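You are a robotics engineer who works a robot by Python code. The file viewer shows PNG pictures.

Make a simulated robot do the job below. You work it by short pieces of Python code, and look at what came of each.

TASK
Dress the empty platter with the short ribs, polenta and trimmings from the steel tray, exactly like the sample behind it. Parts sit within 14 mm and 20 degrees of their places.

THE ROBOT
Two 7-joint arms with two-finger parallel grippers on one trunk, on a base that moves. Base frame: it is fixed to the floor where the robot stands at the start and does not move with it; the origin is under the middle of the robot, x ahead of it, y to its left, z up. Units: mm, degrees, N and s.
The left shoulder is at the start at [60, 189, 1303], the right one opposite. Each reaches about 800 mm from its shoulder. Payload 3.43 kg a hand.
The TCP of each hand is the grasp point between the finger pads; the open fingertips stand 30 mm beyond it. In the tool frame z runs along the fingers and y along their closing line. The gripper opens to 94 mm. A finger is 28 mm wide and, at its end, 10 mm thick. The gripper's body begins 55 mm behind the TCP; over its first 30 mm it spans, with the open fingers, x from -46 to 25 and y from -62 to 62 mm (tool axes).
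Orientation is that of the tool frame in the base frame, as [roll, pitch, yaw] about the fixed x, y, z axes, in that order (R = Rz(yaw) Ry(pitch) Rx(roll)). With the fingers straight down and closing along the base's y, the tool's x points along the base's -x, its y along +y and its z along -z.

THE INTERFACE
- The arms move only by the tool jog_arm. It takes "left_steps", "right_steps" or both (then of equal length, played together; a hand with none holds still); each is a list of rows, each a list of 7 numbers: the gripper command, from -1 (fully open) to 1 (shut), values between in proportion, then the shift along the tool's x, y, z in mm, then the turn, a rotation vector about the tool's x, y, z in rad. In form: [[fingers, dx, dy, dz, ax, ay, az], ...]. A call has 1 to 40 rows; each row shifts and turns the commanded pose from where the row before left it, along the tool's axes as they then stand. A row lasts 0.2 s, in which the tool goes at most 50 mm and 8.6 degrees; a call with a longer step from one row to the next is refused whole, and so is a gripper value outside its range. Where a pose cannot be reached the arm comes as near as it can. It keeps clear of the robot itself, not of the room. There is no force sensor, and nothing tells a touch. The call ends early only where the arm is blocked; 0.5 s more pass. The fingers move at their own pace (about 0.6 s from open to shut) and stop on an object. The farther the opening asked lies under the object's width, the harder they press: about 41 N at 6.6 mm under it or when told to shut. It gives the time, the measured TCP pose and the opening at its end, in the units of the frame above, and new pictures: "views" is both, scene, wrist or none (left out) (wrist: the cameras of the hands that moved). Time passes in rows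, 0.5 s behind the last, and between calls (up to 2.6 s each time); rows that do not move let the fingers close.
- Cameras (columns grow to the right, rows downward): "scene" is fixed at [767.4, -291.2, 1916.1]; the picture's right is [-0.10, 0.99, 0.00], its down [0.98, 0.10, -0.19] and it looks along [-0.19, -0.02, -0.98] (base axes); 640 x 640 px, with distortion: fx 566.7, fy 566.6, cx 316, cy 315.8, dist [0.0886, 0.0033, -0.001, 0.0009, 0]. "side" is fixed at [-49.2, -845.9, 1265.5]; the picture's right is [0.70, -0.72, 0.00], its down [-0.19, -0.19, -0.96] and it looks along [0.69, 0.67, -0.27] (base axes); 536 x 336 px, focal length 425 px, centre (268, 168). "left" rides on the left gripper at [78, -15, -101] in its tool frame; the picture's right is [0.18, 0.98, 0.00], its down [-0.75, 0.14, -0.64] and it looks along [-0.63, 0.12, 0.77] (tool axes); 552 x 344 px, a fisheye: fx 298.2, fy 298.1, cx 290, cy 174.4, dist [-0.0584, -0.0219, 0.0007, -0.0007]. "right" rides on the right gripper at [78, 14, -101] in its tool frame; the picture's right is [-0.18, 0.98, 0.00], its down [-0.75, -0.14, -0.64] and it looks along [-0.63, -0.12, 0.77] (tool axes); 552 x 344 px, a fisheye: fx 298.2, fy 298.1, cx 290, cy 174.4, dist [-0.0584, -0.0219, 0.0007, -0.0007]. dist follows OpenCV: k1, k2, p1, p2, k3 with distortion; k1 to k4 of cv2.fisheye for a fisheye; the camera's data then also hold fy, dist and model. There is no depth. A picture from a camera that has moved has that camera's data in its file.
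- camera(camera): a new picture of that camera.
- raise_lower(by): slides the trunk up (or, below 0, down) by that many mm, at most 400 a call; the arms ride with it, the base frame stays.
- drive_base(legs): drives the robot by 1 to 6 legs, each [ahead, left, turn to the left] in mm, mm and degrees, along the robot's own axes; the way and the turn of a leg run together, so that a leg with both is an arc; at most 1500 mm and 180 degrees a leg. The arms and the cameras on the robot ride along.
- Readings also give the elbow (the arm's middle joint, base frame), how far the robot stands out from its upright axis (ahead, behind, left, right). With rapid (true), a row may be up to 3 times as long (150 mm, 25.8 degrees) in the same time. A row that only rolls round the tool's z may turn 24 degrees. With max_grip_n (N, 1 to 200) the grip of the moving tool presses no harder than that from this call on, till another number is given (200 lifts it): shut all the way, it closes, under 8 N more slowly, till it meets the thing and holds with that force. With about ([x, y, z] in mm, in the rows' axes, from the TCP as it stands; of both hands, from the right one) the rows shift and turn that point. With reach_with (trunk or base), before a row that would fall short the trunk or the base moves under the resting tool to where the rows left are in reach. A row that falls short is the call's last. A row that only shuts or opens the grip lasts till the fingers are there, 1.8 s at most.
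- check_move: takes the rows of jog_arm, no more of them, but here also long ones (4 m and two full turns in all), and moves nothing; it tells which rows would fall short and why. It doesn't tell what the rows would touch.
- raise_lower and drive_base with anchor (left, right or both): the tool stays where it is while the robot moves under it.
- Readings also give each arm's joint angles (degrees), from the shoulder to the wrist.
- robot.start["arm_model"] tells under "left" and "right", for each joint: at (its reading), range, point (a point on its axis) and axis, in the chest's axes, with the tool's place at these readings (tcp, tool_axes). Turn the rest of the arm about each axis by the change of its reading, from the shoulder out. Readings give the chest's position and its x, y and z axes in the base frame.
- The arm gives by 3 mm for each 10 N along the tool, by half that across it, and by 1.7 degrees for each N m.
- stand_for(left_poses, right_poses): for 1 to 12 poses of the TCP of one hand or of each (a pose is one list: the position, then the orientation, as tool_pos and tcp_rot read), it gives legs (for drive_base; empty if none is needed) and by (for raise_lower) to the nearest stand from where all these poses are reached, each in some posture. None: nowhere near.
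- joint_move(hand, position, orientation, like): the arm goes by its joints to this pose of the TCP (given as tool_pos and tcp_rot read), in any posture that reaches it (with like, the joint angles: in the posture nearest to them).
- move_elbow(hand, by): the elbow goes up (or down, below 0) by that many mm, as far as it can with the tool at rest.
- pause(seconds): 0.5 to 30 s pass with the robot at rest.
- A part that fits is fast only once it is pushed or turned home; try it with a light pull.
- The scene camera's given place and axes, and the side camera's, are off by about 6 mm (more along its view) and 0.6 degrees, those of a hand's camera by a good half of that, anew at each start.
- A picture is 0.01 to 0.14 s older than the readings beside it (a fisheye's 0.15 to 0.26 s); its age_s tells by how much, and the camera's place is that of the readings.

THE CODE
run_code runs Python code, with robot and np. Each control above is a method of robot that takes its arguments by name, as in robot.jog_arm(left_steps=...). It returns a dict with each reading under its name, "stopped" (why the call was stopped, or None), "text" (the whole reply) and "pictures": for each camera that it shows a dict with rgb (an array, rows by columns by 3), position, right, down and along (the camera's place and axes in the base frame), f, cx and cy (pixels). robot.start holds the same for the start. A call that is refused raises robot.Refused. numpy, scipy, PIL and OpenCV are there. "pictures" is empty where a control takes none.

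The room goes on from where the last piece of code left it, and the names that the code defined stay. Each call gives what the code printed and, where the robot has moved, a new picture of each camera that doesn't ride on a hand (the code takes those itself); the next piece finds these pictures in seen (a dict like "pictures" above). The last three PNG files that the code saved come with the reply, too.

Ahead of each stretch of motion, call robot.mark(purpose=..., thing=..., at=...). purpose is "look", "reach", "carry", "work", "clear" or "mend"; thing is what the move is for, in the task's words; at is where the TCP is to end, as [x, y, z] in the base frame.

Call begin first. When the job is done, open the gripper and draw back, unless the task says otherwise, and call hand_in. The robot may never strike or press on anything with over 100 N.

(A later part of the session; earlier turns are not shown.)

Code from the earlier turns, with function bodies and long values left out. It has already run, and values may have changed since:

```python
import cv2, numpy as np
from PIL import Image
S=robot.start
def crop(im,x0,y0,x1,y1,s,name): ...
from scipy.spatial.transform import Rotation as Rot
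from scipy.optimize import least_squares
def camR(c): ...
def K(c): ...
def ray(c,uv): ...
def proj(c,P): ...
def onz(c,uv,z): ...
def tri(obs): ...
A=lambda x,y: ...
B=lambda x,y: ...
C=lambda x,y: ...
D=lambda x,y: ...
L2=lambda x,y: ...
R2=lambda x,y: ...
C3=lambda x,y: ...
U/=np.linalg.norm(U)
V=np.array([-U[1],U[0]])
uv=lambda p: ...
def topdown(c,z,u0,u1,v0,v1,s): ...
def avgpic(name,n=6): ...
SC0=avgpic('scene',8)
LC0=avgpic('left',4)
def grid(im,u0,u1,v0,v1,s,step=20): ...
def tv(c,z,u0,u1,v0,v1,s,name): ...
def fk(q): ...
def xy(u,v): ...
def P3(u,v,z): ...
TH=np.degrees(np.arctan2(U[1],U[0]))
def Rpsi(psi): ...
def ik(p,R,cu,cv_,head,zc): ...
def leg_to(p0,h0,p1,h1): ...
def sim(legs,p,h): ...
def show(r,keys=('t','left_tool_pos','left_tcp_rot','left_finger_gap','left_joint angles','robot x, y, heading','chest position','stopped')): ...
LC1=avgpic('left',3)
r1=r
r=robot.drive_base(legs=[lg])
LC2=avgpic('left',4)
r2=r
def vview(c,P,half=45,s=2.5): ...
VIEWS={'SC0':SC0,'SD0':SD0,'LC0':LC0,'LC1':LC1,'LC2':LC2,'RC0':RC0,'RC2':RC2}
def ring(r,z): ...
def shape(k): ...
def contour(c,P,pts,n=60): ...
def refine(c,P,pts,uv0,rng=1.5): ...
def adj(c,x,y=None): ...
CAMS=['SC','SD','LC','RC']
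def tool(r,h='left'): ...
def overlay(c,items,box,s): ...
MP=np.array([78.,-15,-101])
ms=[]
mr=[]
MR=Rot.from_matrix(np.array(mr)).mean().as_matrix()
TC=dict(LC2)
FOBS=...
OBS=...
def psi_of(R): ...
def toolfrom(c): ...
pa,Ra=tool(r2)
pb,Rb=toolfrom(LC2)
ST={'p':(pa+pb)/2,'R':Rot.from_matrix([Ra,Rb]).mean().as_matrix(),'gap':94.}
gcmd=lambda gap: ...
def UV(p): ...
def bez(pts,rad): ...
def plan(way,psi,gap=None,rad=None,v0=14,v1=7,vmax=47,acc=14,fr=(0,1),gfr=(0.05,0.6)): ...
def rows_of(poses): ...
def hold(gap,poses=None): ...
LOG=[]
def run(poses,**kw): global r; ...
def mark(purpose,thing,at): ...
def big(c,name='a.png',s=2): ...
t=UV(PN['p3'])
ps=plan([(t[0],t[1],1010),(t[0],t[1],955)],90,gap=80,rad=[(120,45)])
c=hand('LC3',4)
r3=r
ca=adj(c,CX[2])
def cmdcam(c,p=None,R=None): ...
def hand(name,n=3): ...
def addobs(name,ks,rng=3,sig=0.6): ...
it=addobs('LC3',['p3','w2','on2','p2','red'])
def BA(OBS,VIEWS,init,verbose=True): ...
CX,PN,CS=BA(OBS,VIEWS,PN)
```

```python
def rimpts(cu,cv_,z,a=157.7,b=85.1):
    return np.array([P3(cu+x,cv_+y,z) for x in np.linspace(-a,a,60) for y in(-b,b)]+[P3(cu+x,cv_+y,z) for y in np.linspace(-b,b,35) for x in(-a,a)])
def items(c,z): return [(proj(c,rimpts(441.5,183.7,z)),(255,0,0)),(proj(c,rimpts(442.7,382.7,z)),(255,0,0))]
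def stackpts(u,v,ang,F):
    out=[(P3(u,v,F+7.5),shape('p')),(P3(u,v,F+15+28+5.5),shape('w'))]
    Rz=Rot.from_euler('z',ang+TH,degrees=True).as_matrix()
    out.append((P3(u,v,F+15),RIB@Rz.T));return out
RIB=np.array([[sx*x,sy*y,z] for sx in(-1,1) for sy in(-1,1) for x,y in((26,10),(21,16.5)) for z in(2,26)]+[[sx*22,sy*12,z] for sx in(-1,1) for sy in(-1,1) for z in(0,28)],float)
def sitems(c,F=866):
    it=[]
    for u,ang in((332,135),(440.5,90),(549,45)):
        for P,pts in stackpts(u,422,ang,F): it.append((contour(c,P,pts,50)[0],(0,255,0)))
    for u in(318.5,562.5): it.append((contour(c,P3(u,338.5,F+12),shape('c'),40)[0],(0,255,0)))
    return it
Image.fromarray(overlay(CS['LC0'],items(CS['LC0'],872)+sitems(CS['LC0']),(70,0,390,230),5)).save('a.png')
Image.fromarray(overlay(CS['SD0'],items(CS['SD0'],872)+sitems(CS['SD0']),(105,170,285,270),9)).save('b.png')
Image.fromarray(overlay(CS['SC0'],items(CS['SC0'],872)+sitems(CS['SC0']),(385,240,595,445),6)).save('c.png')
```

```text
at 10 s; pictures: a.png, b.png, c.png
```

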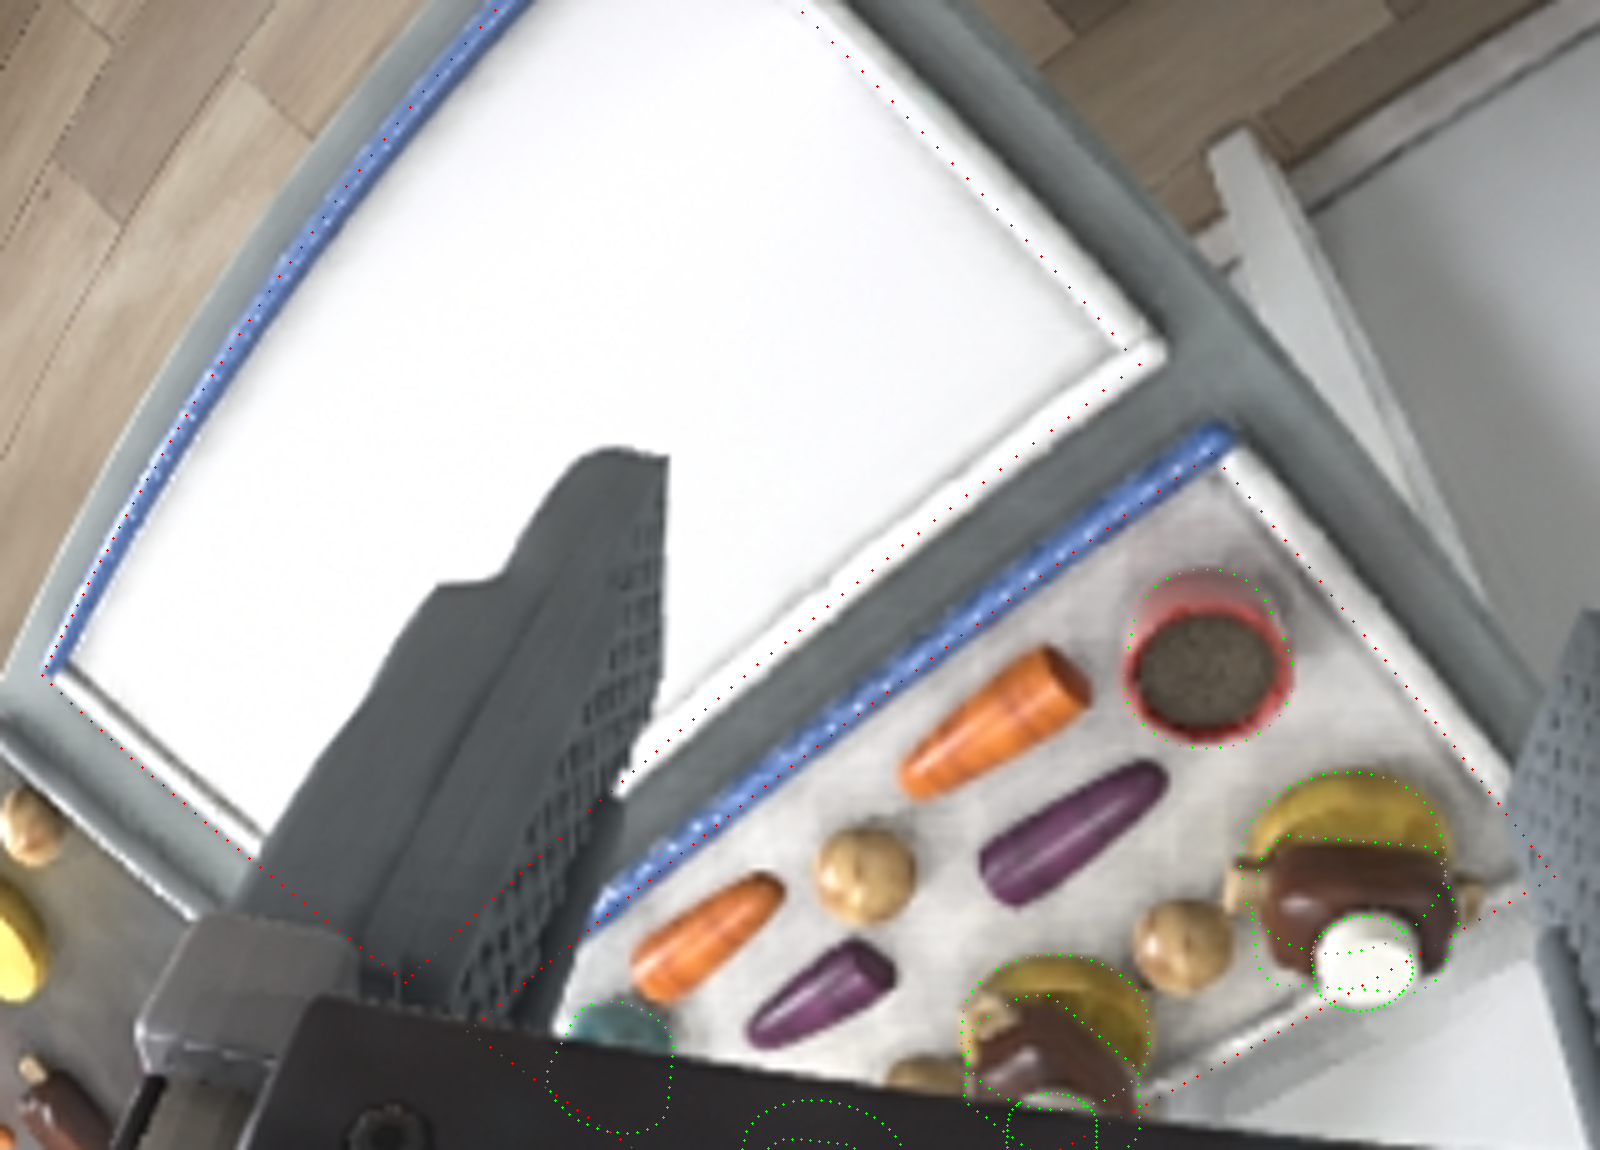

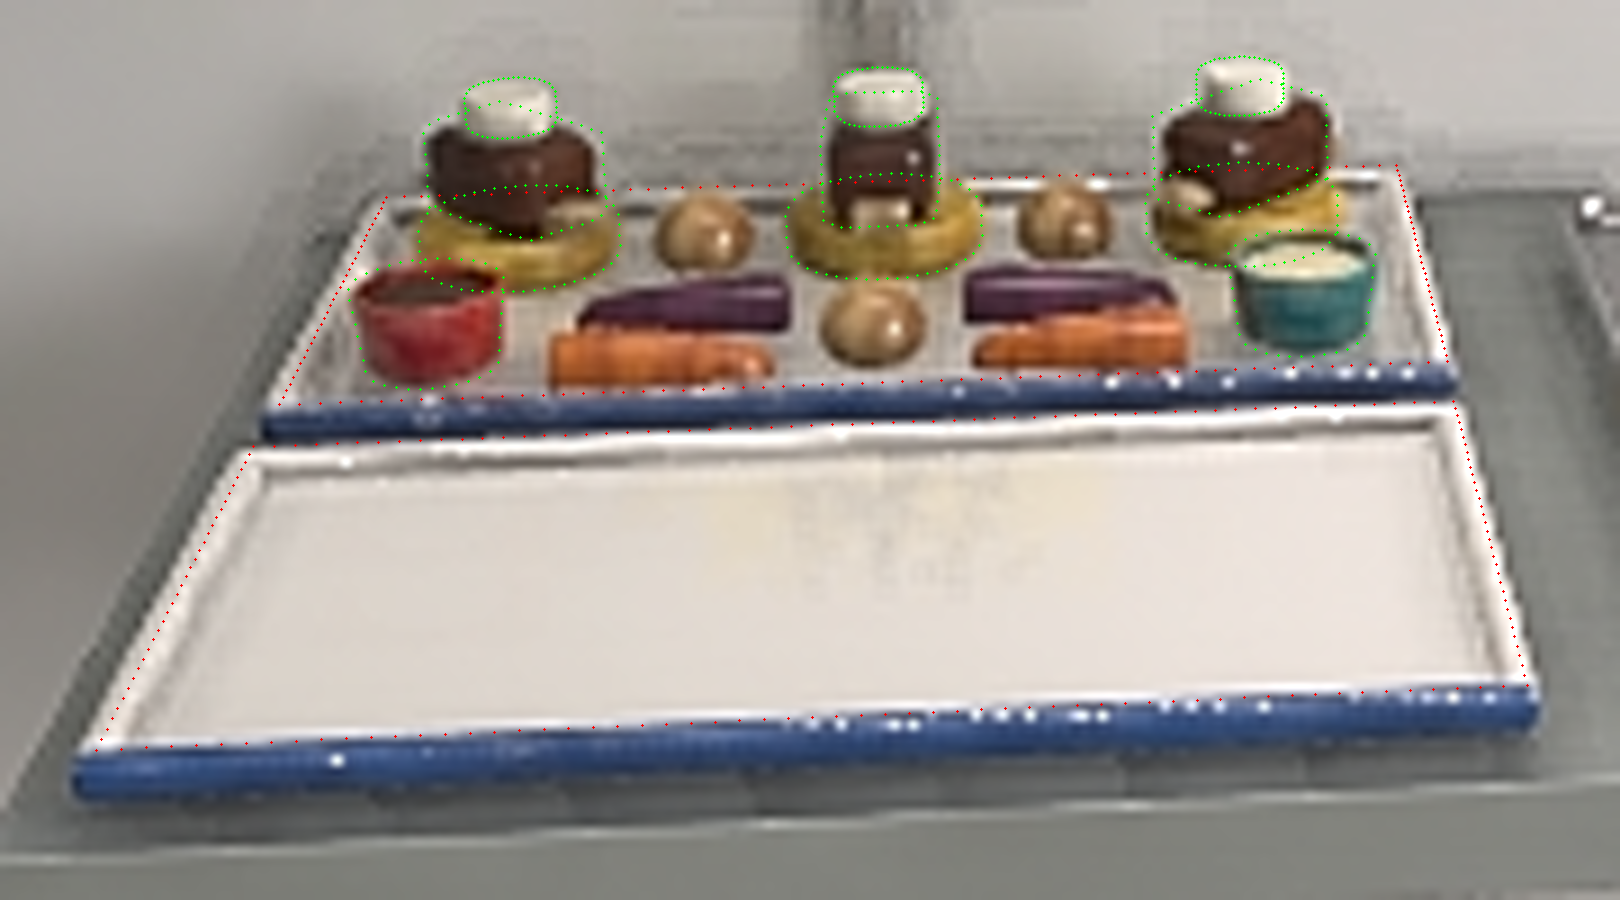

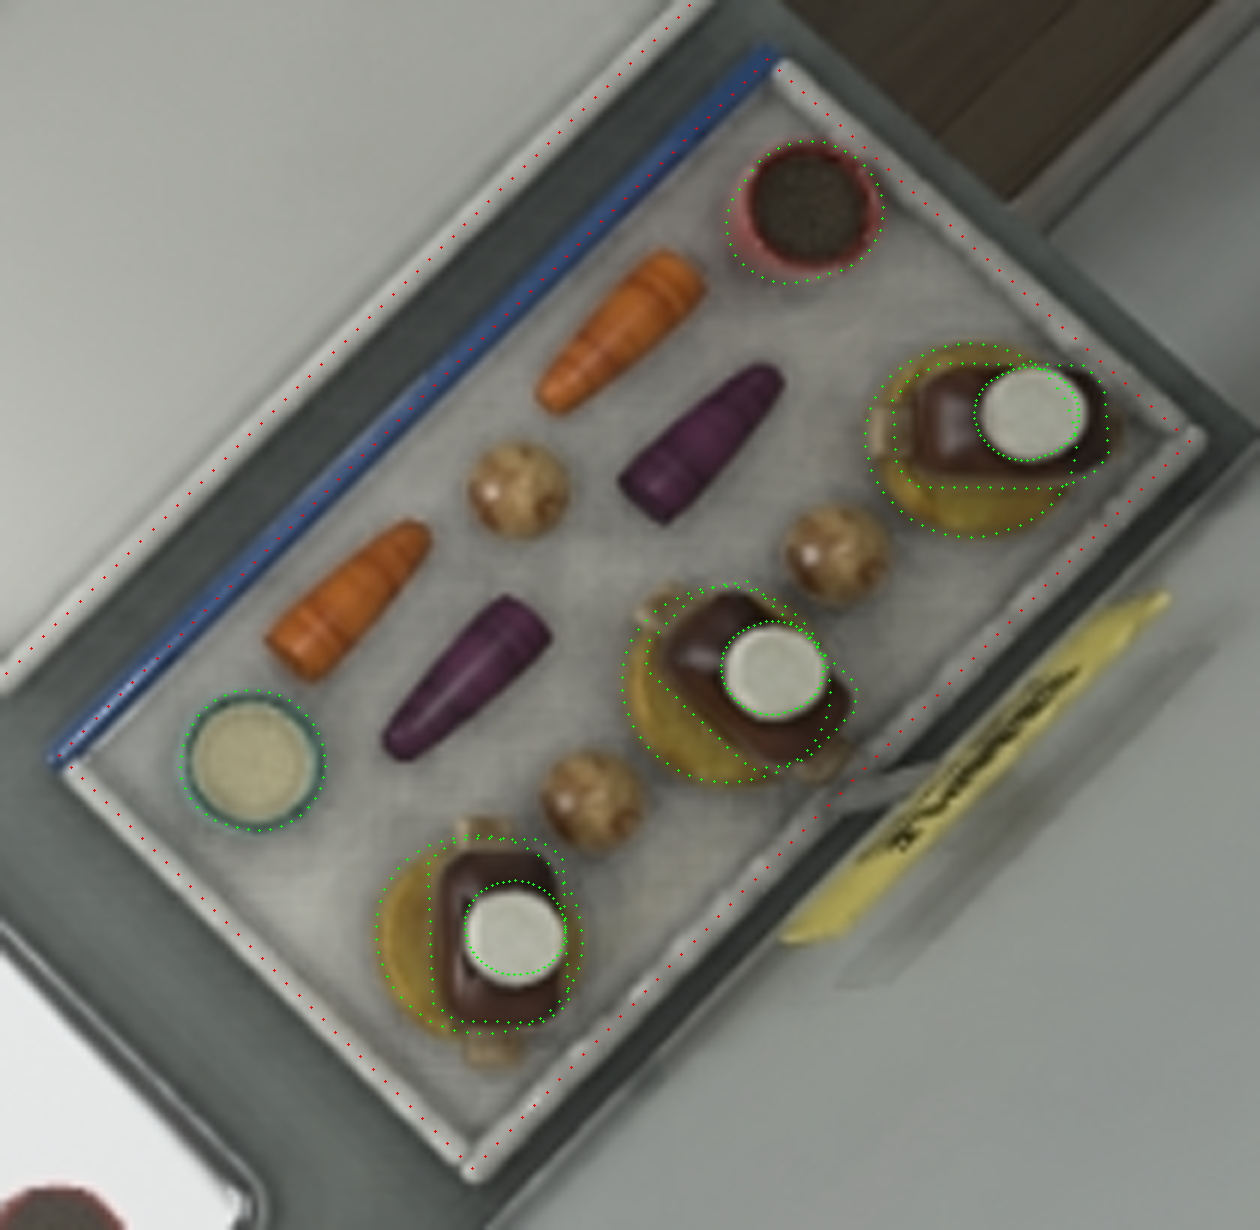

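```python
EC=np.array([439.7,183.4]);FT=862.0;FP=865.8
t=UV(PN['p3'])
mark('reach','polenta',(t[0]-.5,t[1],896.5))
ps=plan([(t[0]-.5,t[1],925),(t[0]-.5,t[1],896.5)],90,rad=[(10,10)],v1=4)
ps+=hold(80,ps)+hold(0,ps)
run(ps,max_grip_n=15)
c=hand('LC4');big(c)
```

```text
n=6 t=16.9 cmd [942.7 349.4 896.5] 90.0 err [ 3.4  3.9 14.3] [ 0.2 -0.7  0.1] gap 14.1 chest z 1302.2 stopped stopped in row 6 (left hand): the arm was blocked; the commanded pose is now the measured one
t: 16.9
left_tool_pos: [951.8, -337.5, 910.8]
left_tcp_rot: [-179.6, 0.6, -129.9]
left_finger_gap: 14.1
left_joint angles: [-30.7, 80.6, 7.6, 51.1, 0.1, 39.9, 31.0]
left_elbow: [757.1, -404.1, 1298.3]
right_tool_pos: [977.4, -677.1, 1138.3]
right_tcp_rot: [179.9, -0.2, -130.3]
right_finger_gap: 94.0
right_joint angles: [31.8, 1.4, 27.1, 129.9, 0.0, 21.7, -31.8]
right_elbow: [849.2, -719.5, 1584.1]
left joints allow a turn about the tool's z of: [200.0, -140.0]
trunk travel left (down, up): [-875.0, 115.0]
robot x, y, heading: [563.1, -675.9, 49.5]
stands out: [562.0, 260.0, 277.0, 380.0]
chest position: [564.9, -676.6, 1302.2]
chest axes: [[0.6466, 0.7628, -0.0018], [-0.7628, 0.6466, 0.0013], [0.0021, 0.0006, 1.0]]
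stopped in row 6 (left hand): the arm was blocked; the commanded pose is now the measured one
Traceback (most recent call last):
  File "code15", line 7, in <module>
    run(ps,max_grip_n=15)
    ~~~^^^^^^^^^^^^^^^^^^
  File "code11", line 87, in run
    if r['stopped']: print(r['text']);raise RuntimeError('stopped')
                                      ^^^^^^^^^^^^^^^^^^^^^^^^^^^^^
RuntimeError: stopped
at 17 s; pictures: scene, side
```

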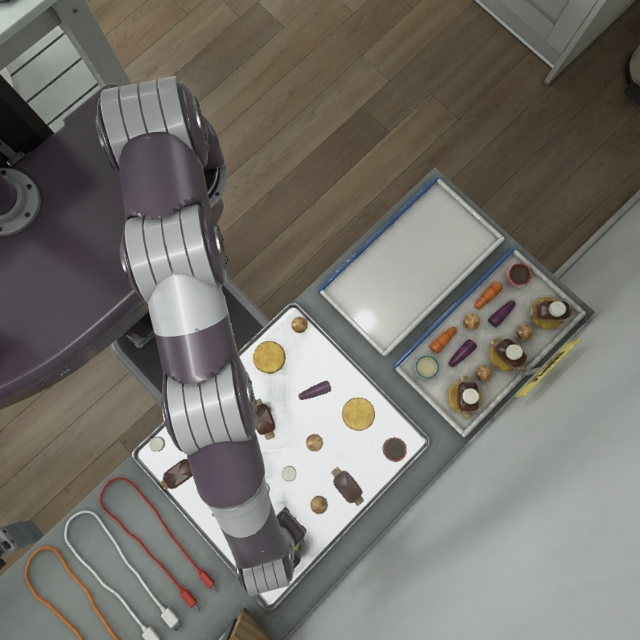

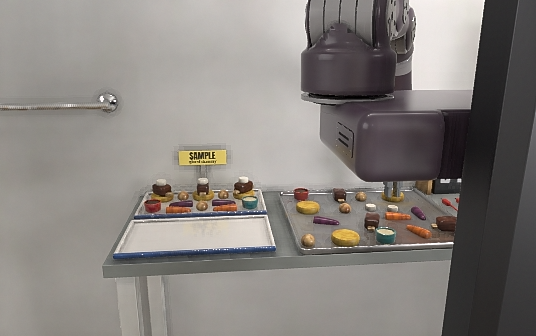

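```python
print(np.round(rows_of.__globals__['ST']['p'],1),[ (UV(q[0]).round(1),q[3]) for q in ps])
c=avgpic('left',3);big(c,'a.png',3)
s=avgpic('side',6);Image.fromarray(overlay(s,[],(350,170,450,230),14)).save('b.png')
print(UV(toolfrom(c)[0]).round(1))
```

```text
[ 946.7 -338.3  896.5] [(array([942.2, 349.3, 939.6]), 80), (array([942.7, 349.4, 917.5]), 80), (array([942.7, 349.4, 903. ]), 80), (array([942.7, 349.4, 896.5]), 80), (array([942.7, 349.4, 896.5]), 80), (array([942.7, 349.4, 896.5]), 0)]
[944.5 352.6 908.5]
at 17 s; pictures: a.png, b.png
```

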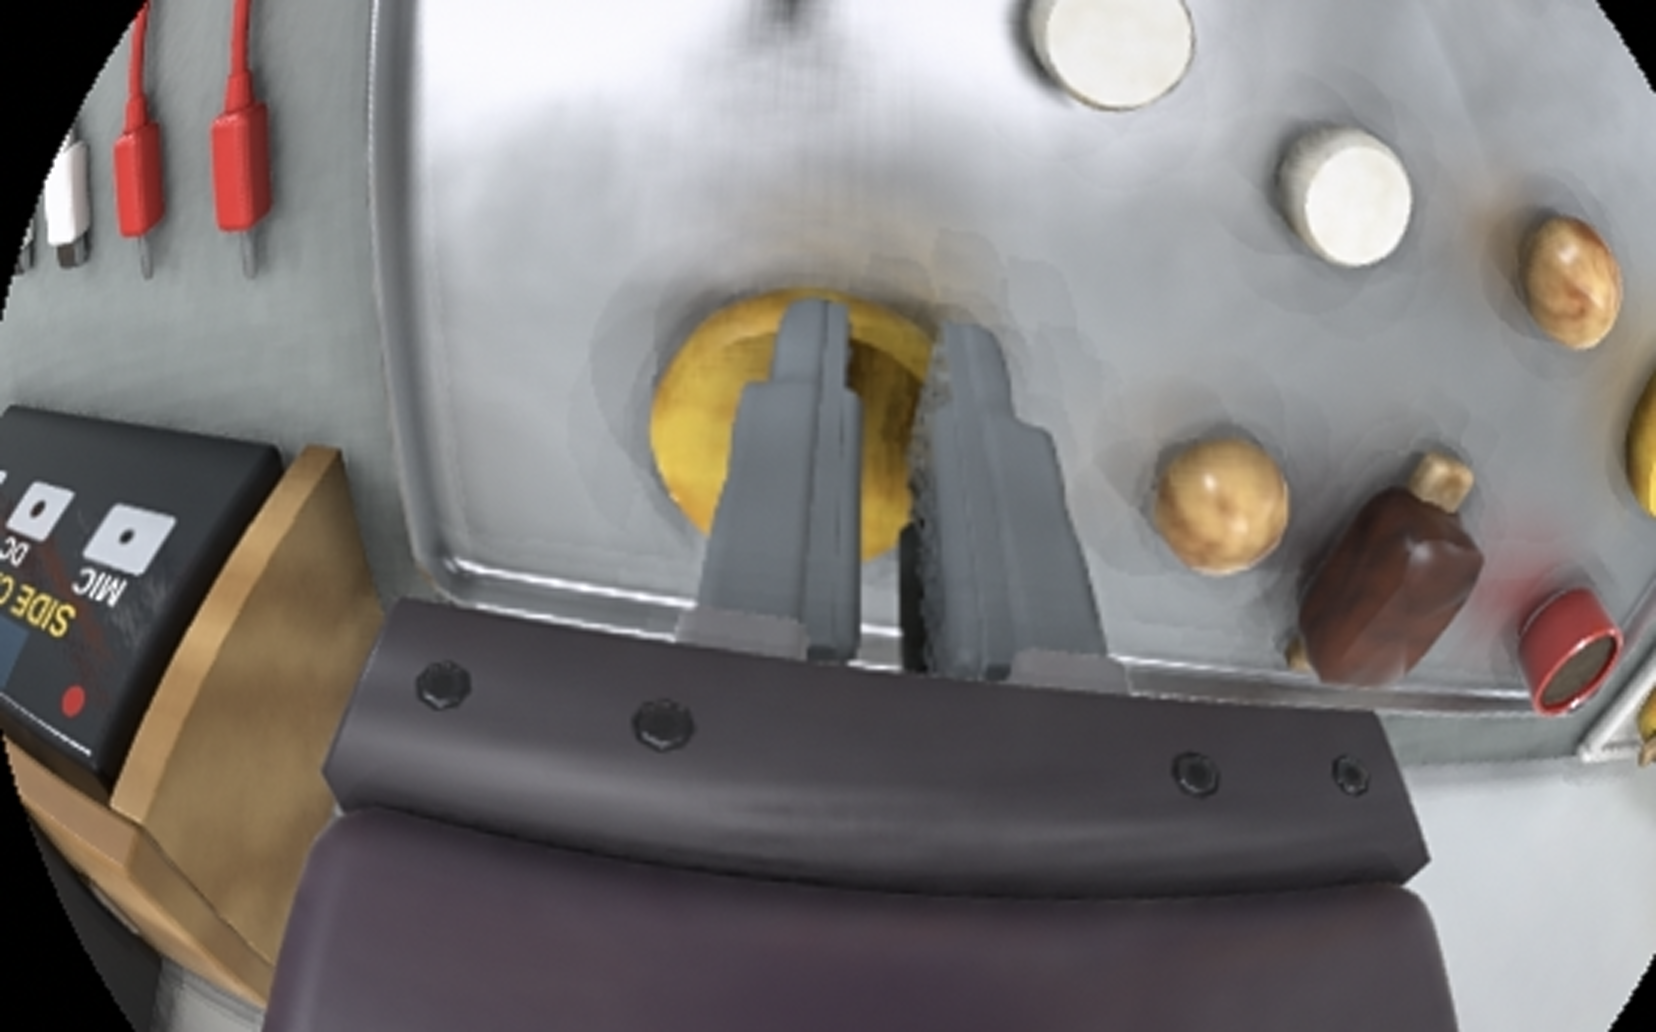

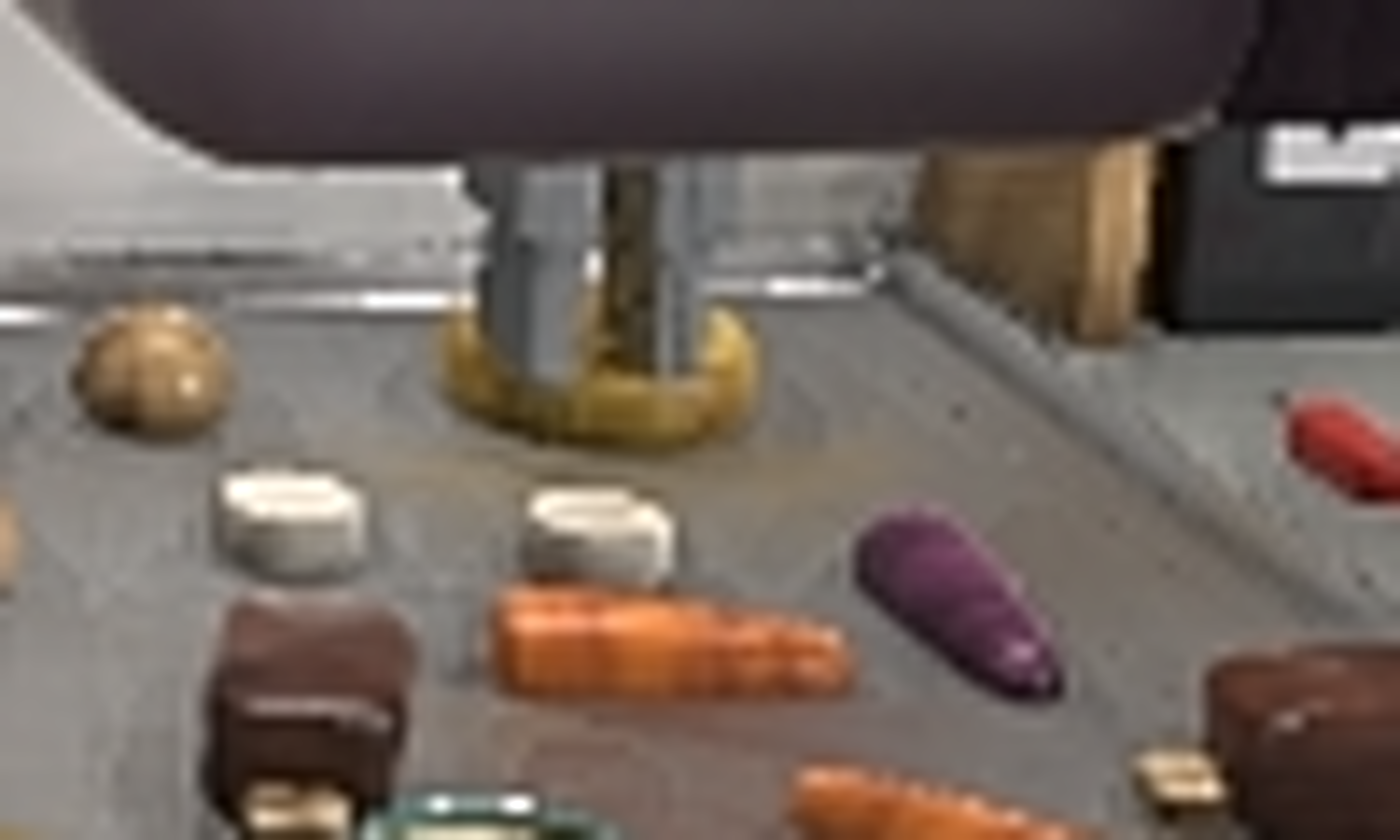

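```python
pm,Rm=tool(r);pc_,Rc_=toolfrom(c)
Rav=Rot.from_matrix([Rm,Rc_]).mean().as_matrix();pav=(pm+pc_)/2
def pnp(c,ks,p0,R0,rng=4,prior=(2,.3)):
    ca=adj(cmdcam(c,p0,R0),CX[2]);ob=[]
    for k in ks:
        u1,xx=refine(ca,PN[k],shape(k),proj(ca,PN[k])[0],rng);ob.append(u1);print(k,xx.round(2),end='; ')
    ob=np.array(ob);Pk=np.array([PN[k] for k in ks])
    def cam(x): return adj(cmdcam(c,p0+x[:3],Rot.from_rotvec(np.radians(x[3:])).as_matrix()@R0),CX[2])
    s=least_squares(lambda x:np.r_[(proj(cam(x),Pk)-ob).ravel()/0.8,x[:3]/prior[0],x[3:]/prior[1]],np.zeros(6),loss='soft_l1')
    print('\npose',UV(p0+s.x[:3]).round(1),s.x.round(2),s.fun[:2*len(ks)].round(1))
    return cam(s.x),p0+s.x[:3],Rot.from_rotvec(np.radians(s.x[3:])).as_matrix()@R0
ca,pe,Re=pnp(c,['w2','w3','on2','on3','red'],pav,Rav)
it=[(contour(ca,PN[k],shape(k))[0],(255,0,0)) for k in('p3','w2','w3','on3','on2','p2','red')]
F=np.array([[x,y,30] for x in np.linspace(-13,13,9) for y in(-17,-7,7,17)])
it.append((proj(ca,pe+F@Re.T),(0,255,0)))
Image.fromarray(overlay(ca,it,(150,0,552,260),4)).save('a.png')
sa=adj(s,CX[1])
it=[(contour(sa,PN[k],shape(k))[0],(255,0,0)) for k in('p3','w2','w3','on3')]+[(proj(sa,pe+F@Re.T),(0,255,0))]
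Image.fromarray(overlay(sa,it,(350,170,450,230),14)).save('b.png')
Image.fromarray(np.hstack([overlay(SC0,[],(120,290,440,620),2),overlay(seen['scene'],[],(120,290,440,620),2)])).save('c.png')
```

```text
w2 [ 3.88  1.57 -0.07]; w3 [ 4.32  0.55 -0.06]; on2 [ 2.38  0.96 -0.03]; on3 [ 3.8   0.38 -0.  ]; red [ 2.3  -0.48 -0.07]; 
pose [947.5 353.2 909. ] [ 1.89 -1.26 -0.63  0.03 -0.06 -0.17] [-0.2 -0.8  0.3  0.3  0.1 -0.3 -0.2  0.3 -0.5  0.5]
at 17 s; pictures: a.png, b.png, c.png
```

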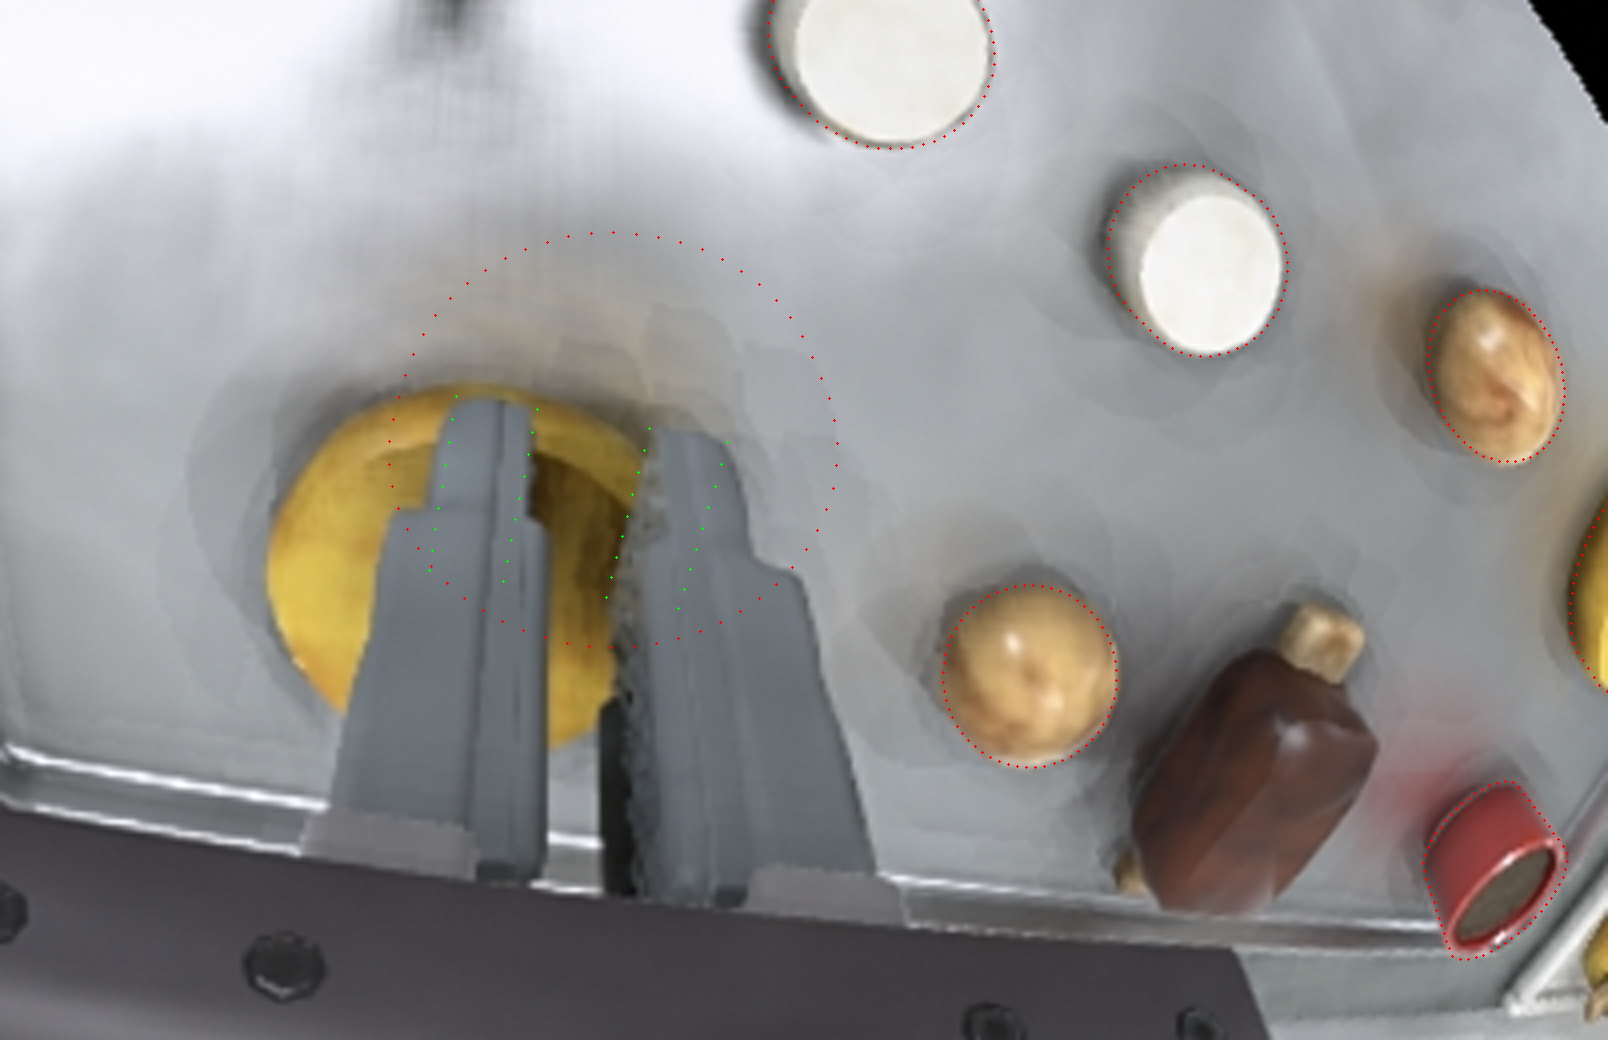

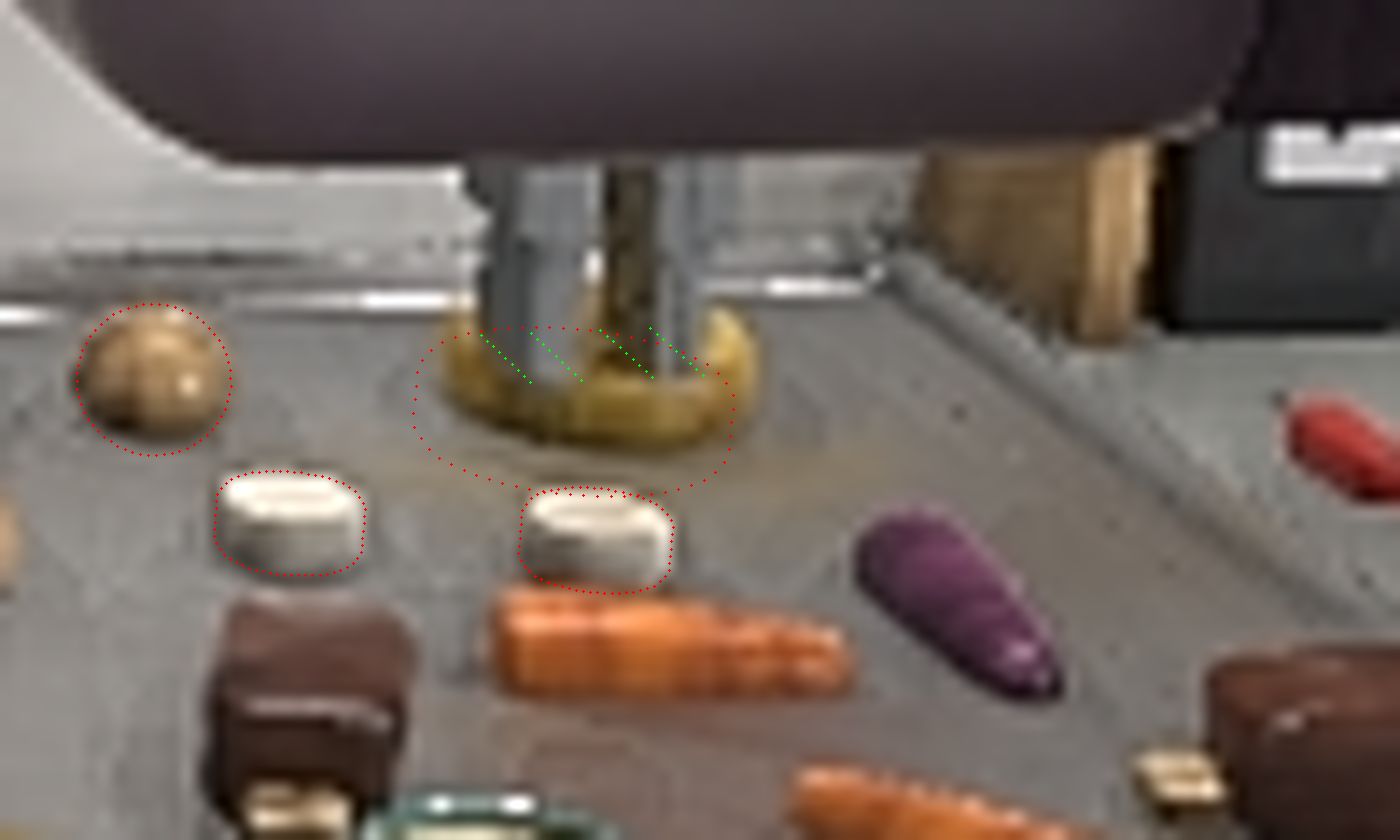

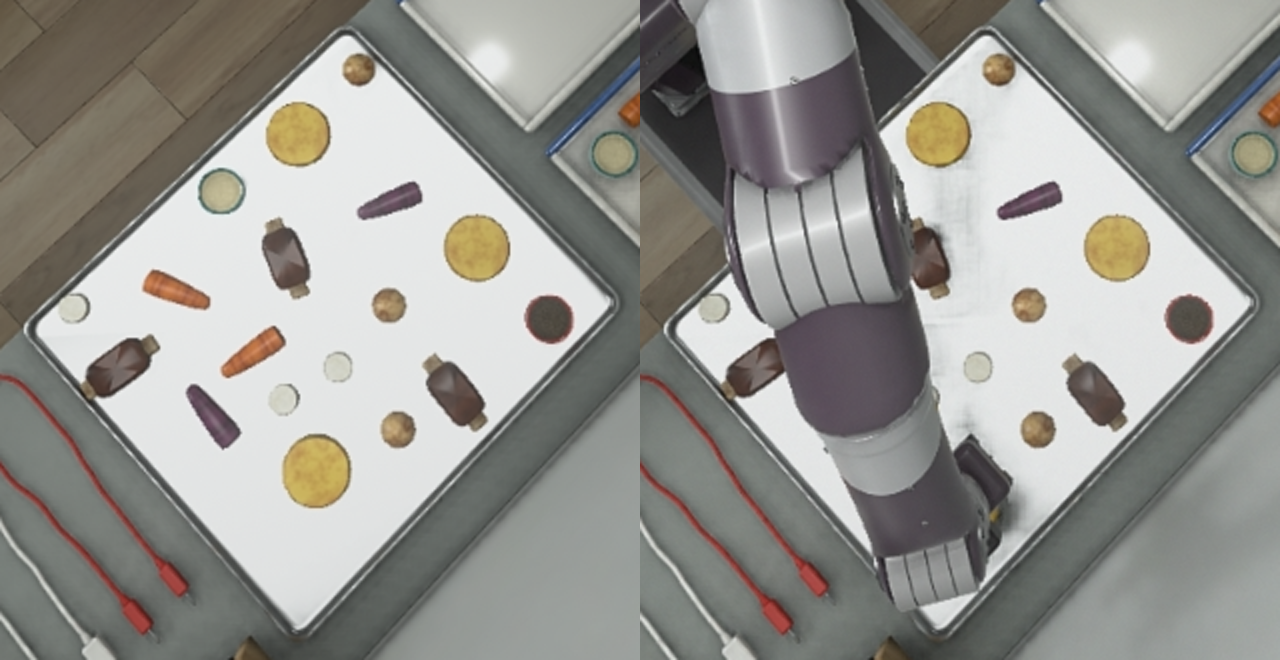

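```python
print(r3['left_joint angles'],r3['left_elbow'])
ST.update(p=pe,R=Re,psi=psi_of(Re),gap=14.1)
ps=plan([(948,354,925),(959,370,940)],90,gap=84,rad=[(8,15)],gfr=(0.3,0.6))
ps+=hold(84,ps)
print(np.round(rows_of(ps),3))
mark('mend','polenta',(959,370,940))
t0=r['t'];run(ps);print(r['left_joint angles'])
c=hand('LC4');big(c,'a.png',3)
```

```text
[-30.1, 71.3, 9.1, 59.4, 0.3, 40.1, 30.4] [752.7, -402.6, 1345.1]
[[-7.8700e-01 -2.4160e+00 -1.5720e+00 -1.4560e+01 -3.0000e-03  4.0000e-03
  -1.0000e-03]
 [-7.8700e-01 -9.3120e+00 -6.3710e+00 -1.1297e+01 -3.0000e-03  5.0000e-03
  -1.0000e-03]
 [-7.8700e-01 -5.3660e+00 -3.6870e+00 -5.0000e+00 -2.0000e-03  2.0000e-03
  -0.0000e+00]
 [-7.8700e-01  0.0000e+00  0.0000e+00  0.0000e+00  0.0000e+00  0.0000e+00
   0.0000e+00]]
n=4 t=18.1 cmd [959. 370. 940.] 90.0 err [-3.5 -1.3 -0.5] [ 0.1  0.1 -0. ] gap 84.4 chest z 1302.5 stopped None
[-30.8, 81.6, 4.1, 47.0, -0.1, 47.3, 31.2]
at 18 s; pictures: scene, side, a.png
```

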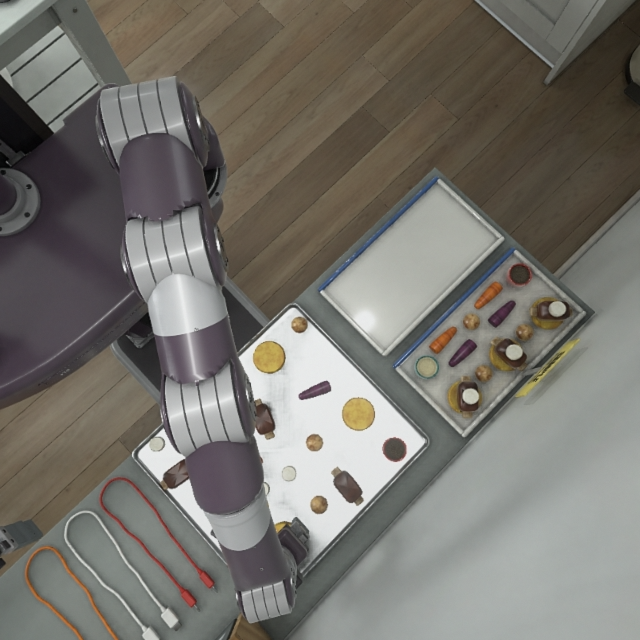

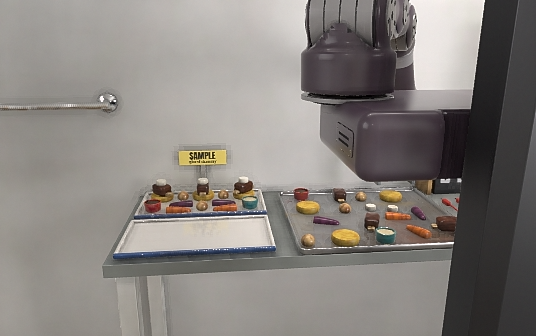

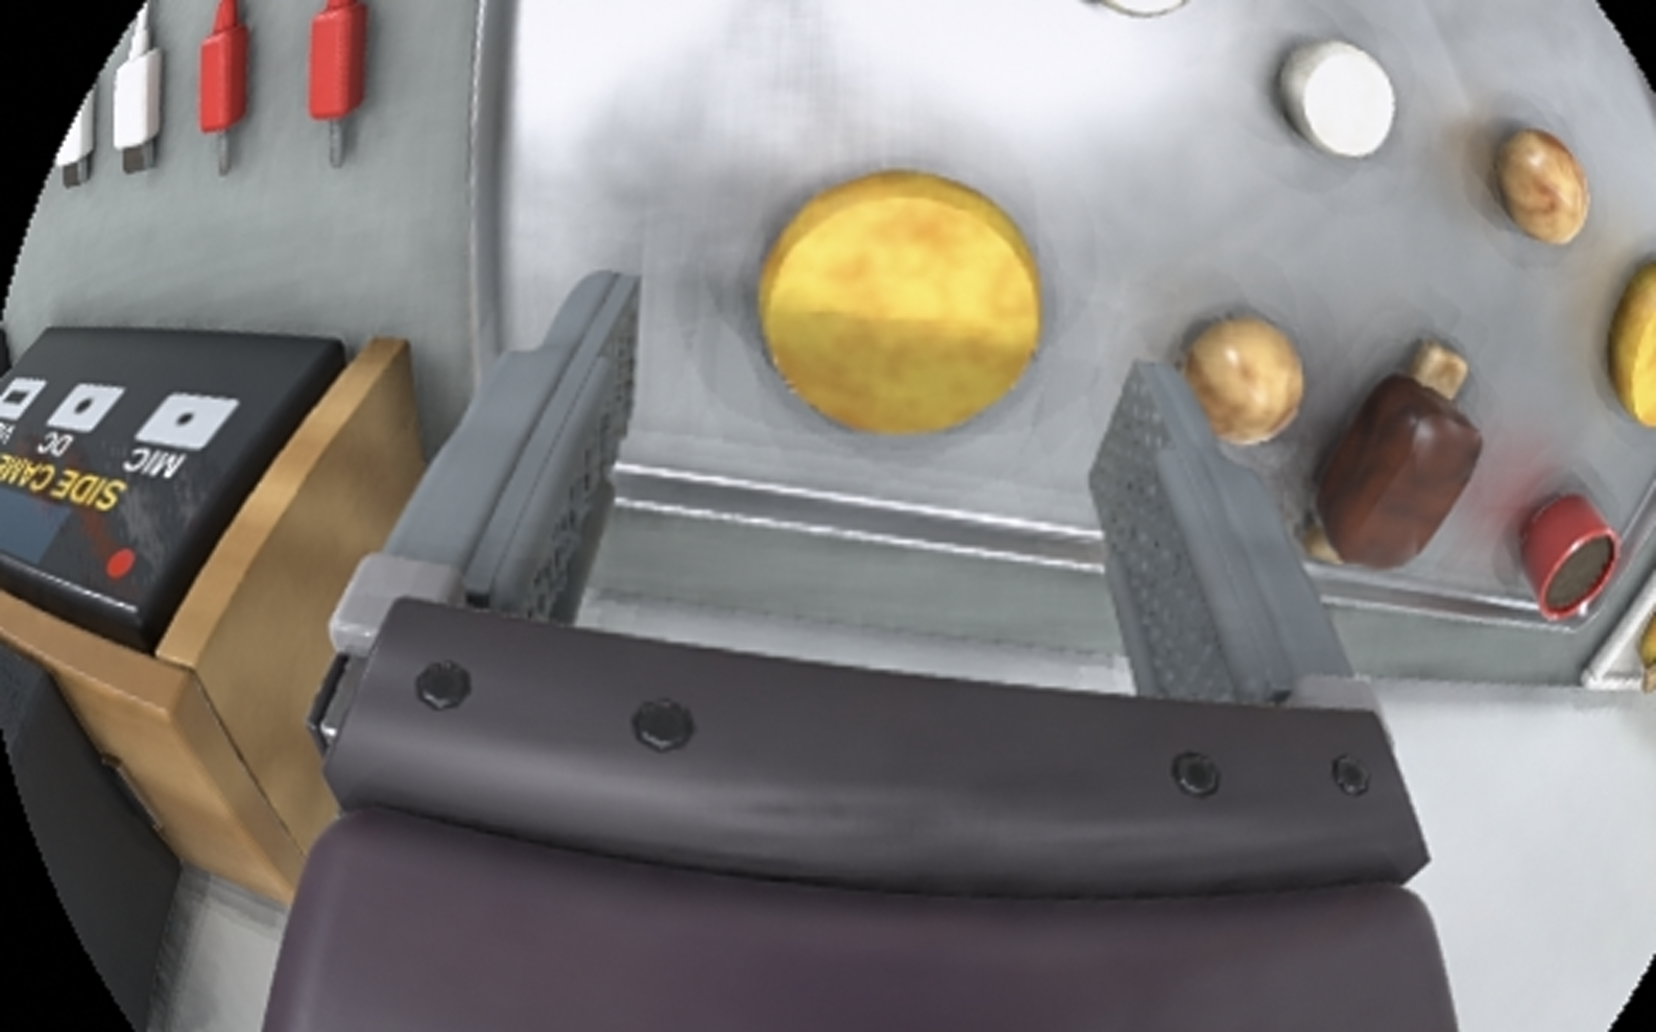

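```python
ca,pe,Re=pnp(c if False else VIEWS['LC4'],['w2','on2','on3','red'],ST['p'],ST['R'])
def locate(ca,k,P0,rng=6,pts=None):
    pts=shape(k) if pts is None else pts
    u1,xx=refine(ca,P0,pts,proj(ca,P0)[0],rng);P=onz(ca,u1,P0[2])[0]
    u1,xx=refine(ca,P,pts,proj(ca,P)[0],1);P=onz(ca,u1,P0[2])[0];print(k,UV(P).round(1),xx.round(2));return P
P=locate(ca,'p3',P3(957,370,869.4));Pc=locate(c,'p3',P3(957,370,869.4))
Image.fromarray(overlay(ca,[(contour(ca,P,shape('p'))[0],(255,0,0))],(150,0,552,260),3)).save('a.png')
t=UV(Pc)
ps=plan([(t[0],t[1],920),(t[0],t[1],897)],90,rad=[(10,10)],v1=4)
print(np.round(rows_of(ps),3));print(robot.check_move(left_steps=rows_of(ps))['text'])
```

```text
w2 [-0.72  0.1  -0.05]; on2 [ 0.31  0.14 -0.02]; on3 [-0.31  0.03 -0.01]; red [-0.12  0.37 -0.04]; 
pose [958.6 369.9 939.9] [-0.42  0.2  -0.14 -0.03 -0.05  0.01] [ 0.5 -0.1 -0.5 -0.1 -0.1  0.2  0.  -0.1]
p3 [952.8 374.7 869.4] [0.08 0.16 0.  ]
p3 [953.2 374.8 869.4] [0.09 0.15 0.  ]
[[-0.787 -2.739  3.291 11.357  0.     0.     0.   ]
 [-0.787 -2.049  2.461 15.927  0.     0.     0.   ]
 [-0.787 -0.043  0.052 10.737  0.     0.     0.   ]
 [-0.787  0.     0.     4.979  0.     0.     0.   ]]
every row is in reach
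at 18 s; pictures: scene, side, a.png
```

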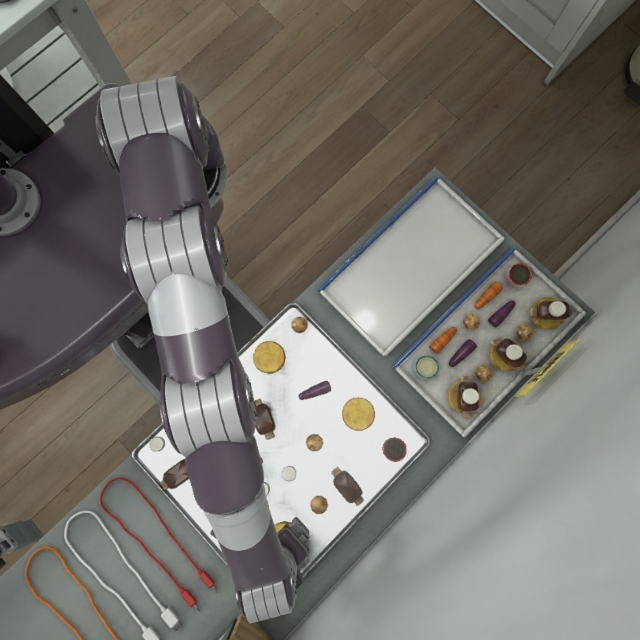

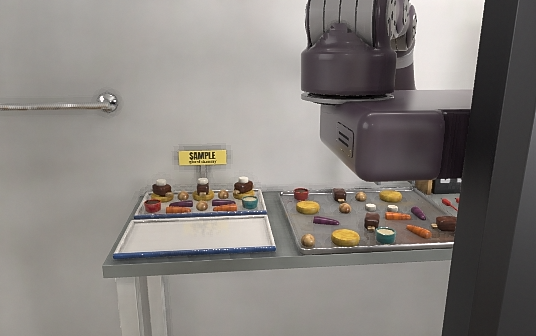

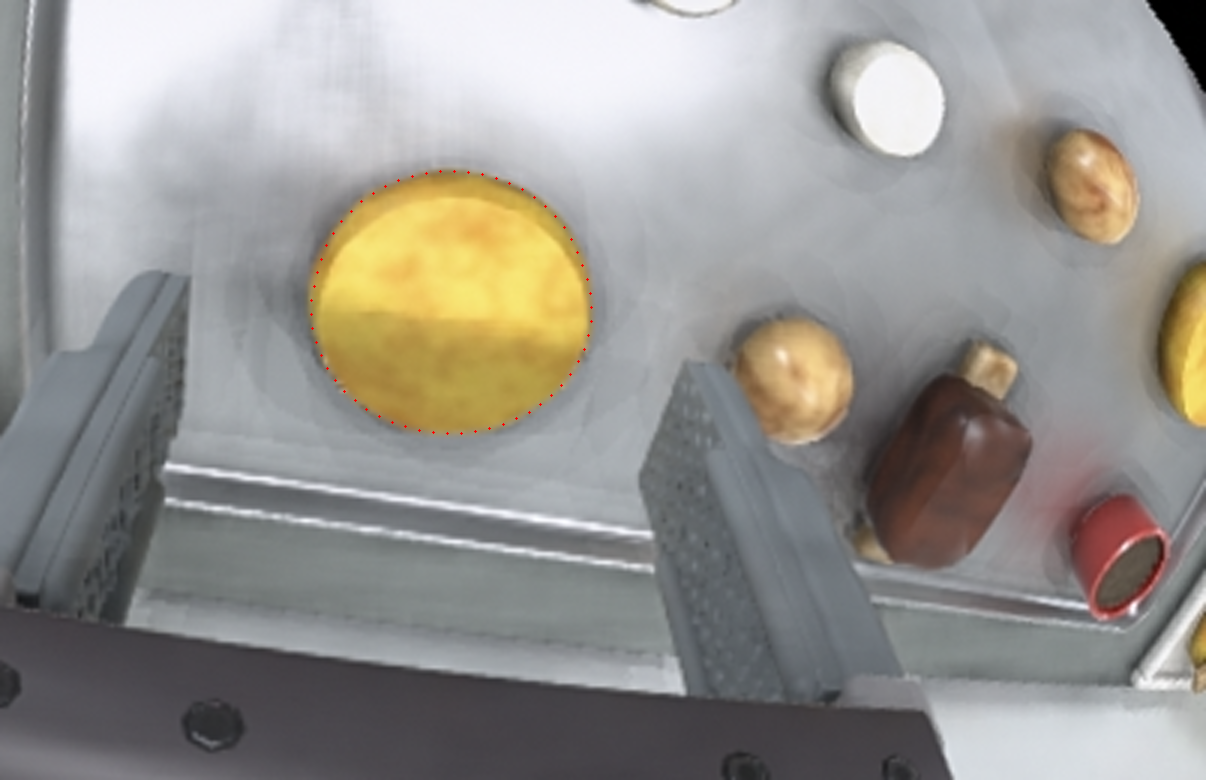

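```python
mark('reach','polenta',(t[0],t[1],897))
run(ps);print(r['left_joint angles'])
c=hand('LC5');ca,pe,Re=pnp(VIEWS['LC5'],['w2','on2','on3','red'],ST['p'],ST['R'])
F=np.array([[x,y,30] for x in np.linspace(-13,13,9) for y in(-52,-42,42,52)])
Image.fromarray(overlay(ca,[(contour(ca,P,shape('p'))[0],(255,0,0)),(proj(ca,pe+F@Re.T),(0,255,0))],(100,0,552,260),3)).save('a.png')
s=avgpic('side',6);Image.fromarray(overlay(s,[],(350,170,450,230),14)).save('b.png')
```

```text
n=4 t=19.3 cmd [953.2 374.8 897. ] 90.0 err [-0.1 -0.5  1.6] [ 0.1  0.1 -0. ] gap 84.4 chest z 1302.5 stopped None
[-30.1, 91.9, 1.1, 37.8, -0.1, 49.2, 30.5]
w2 [-0.21  1.42 -0.1 ]; on2 [ 1.97  1.26 -0.01]; on3 [ 0.3  -1.31 -0.03]; red [-0.5  -0.83 -0.06]; 
pose [954.3 374.3 898.4] [ 0.57 -1.11  1.35  0.12 -0.13  0.06] [ 0.6 -0.5 -2.8 -0.8  0.1  1.2  0.1  0.5]
at 19 s; pictures: scene, side, a.png, b.png
```

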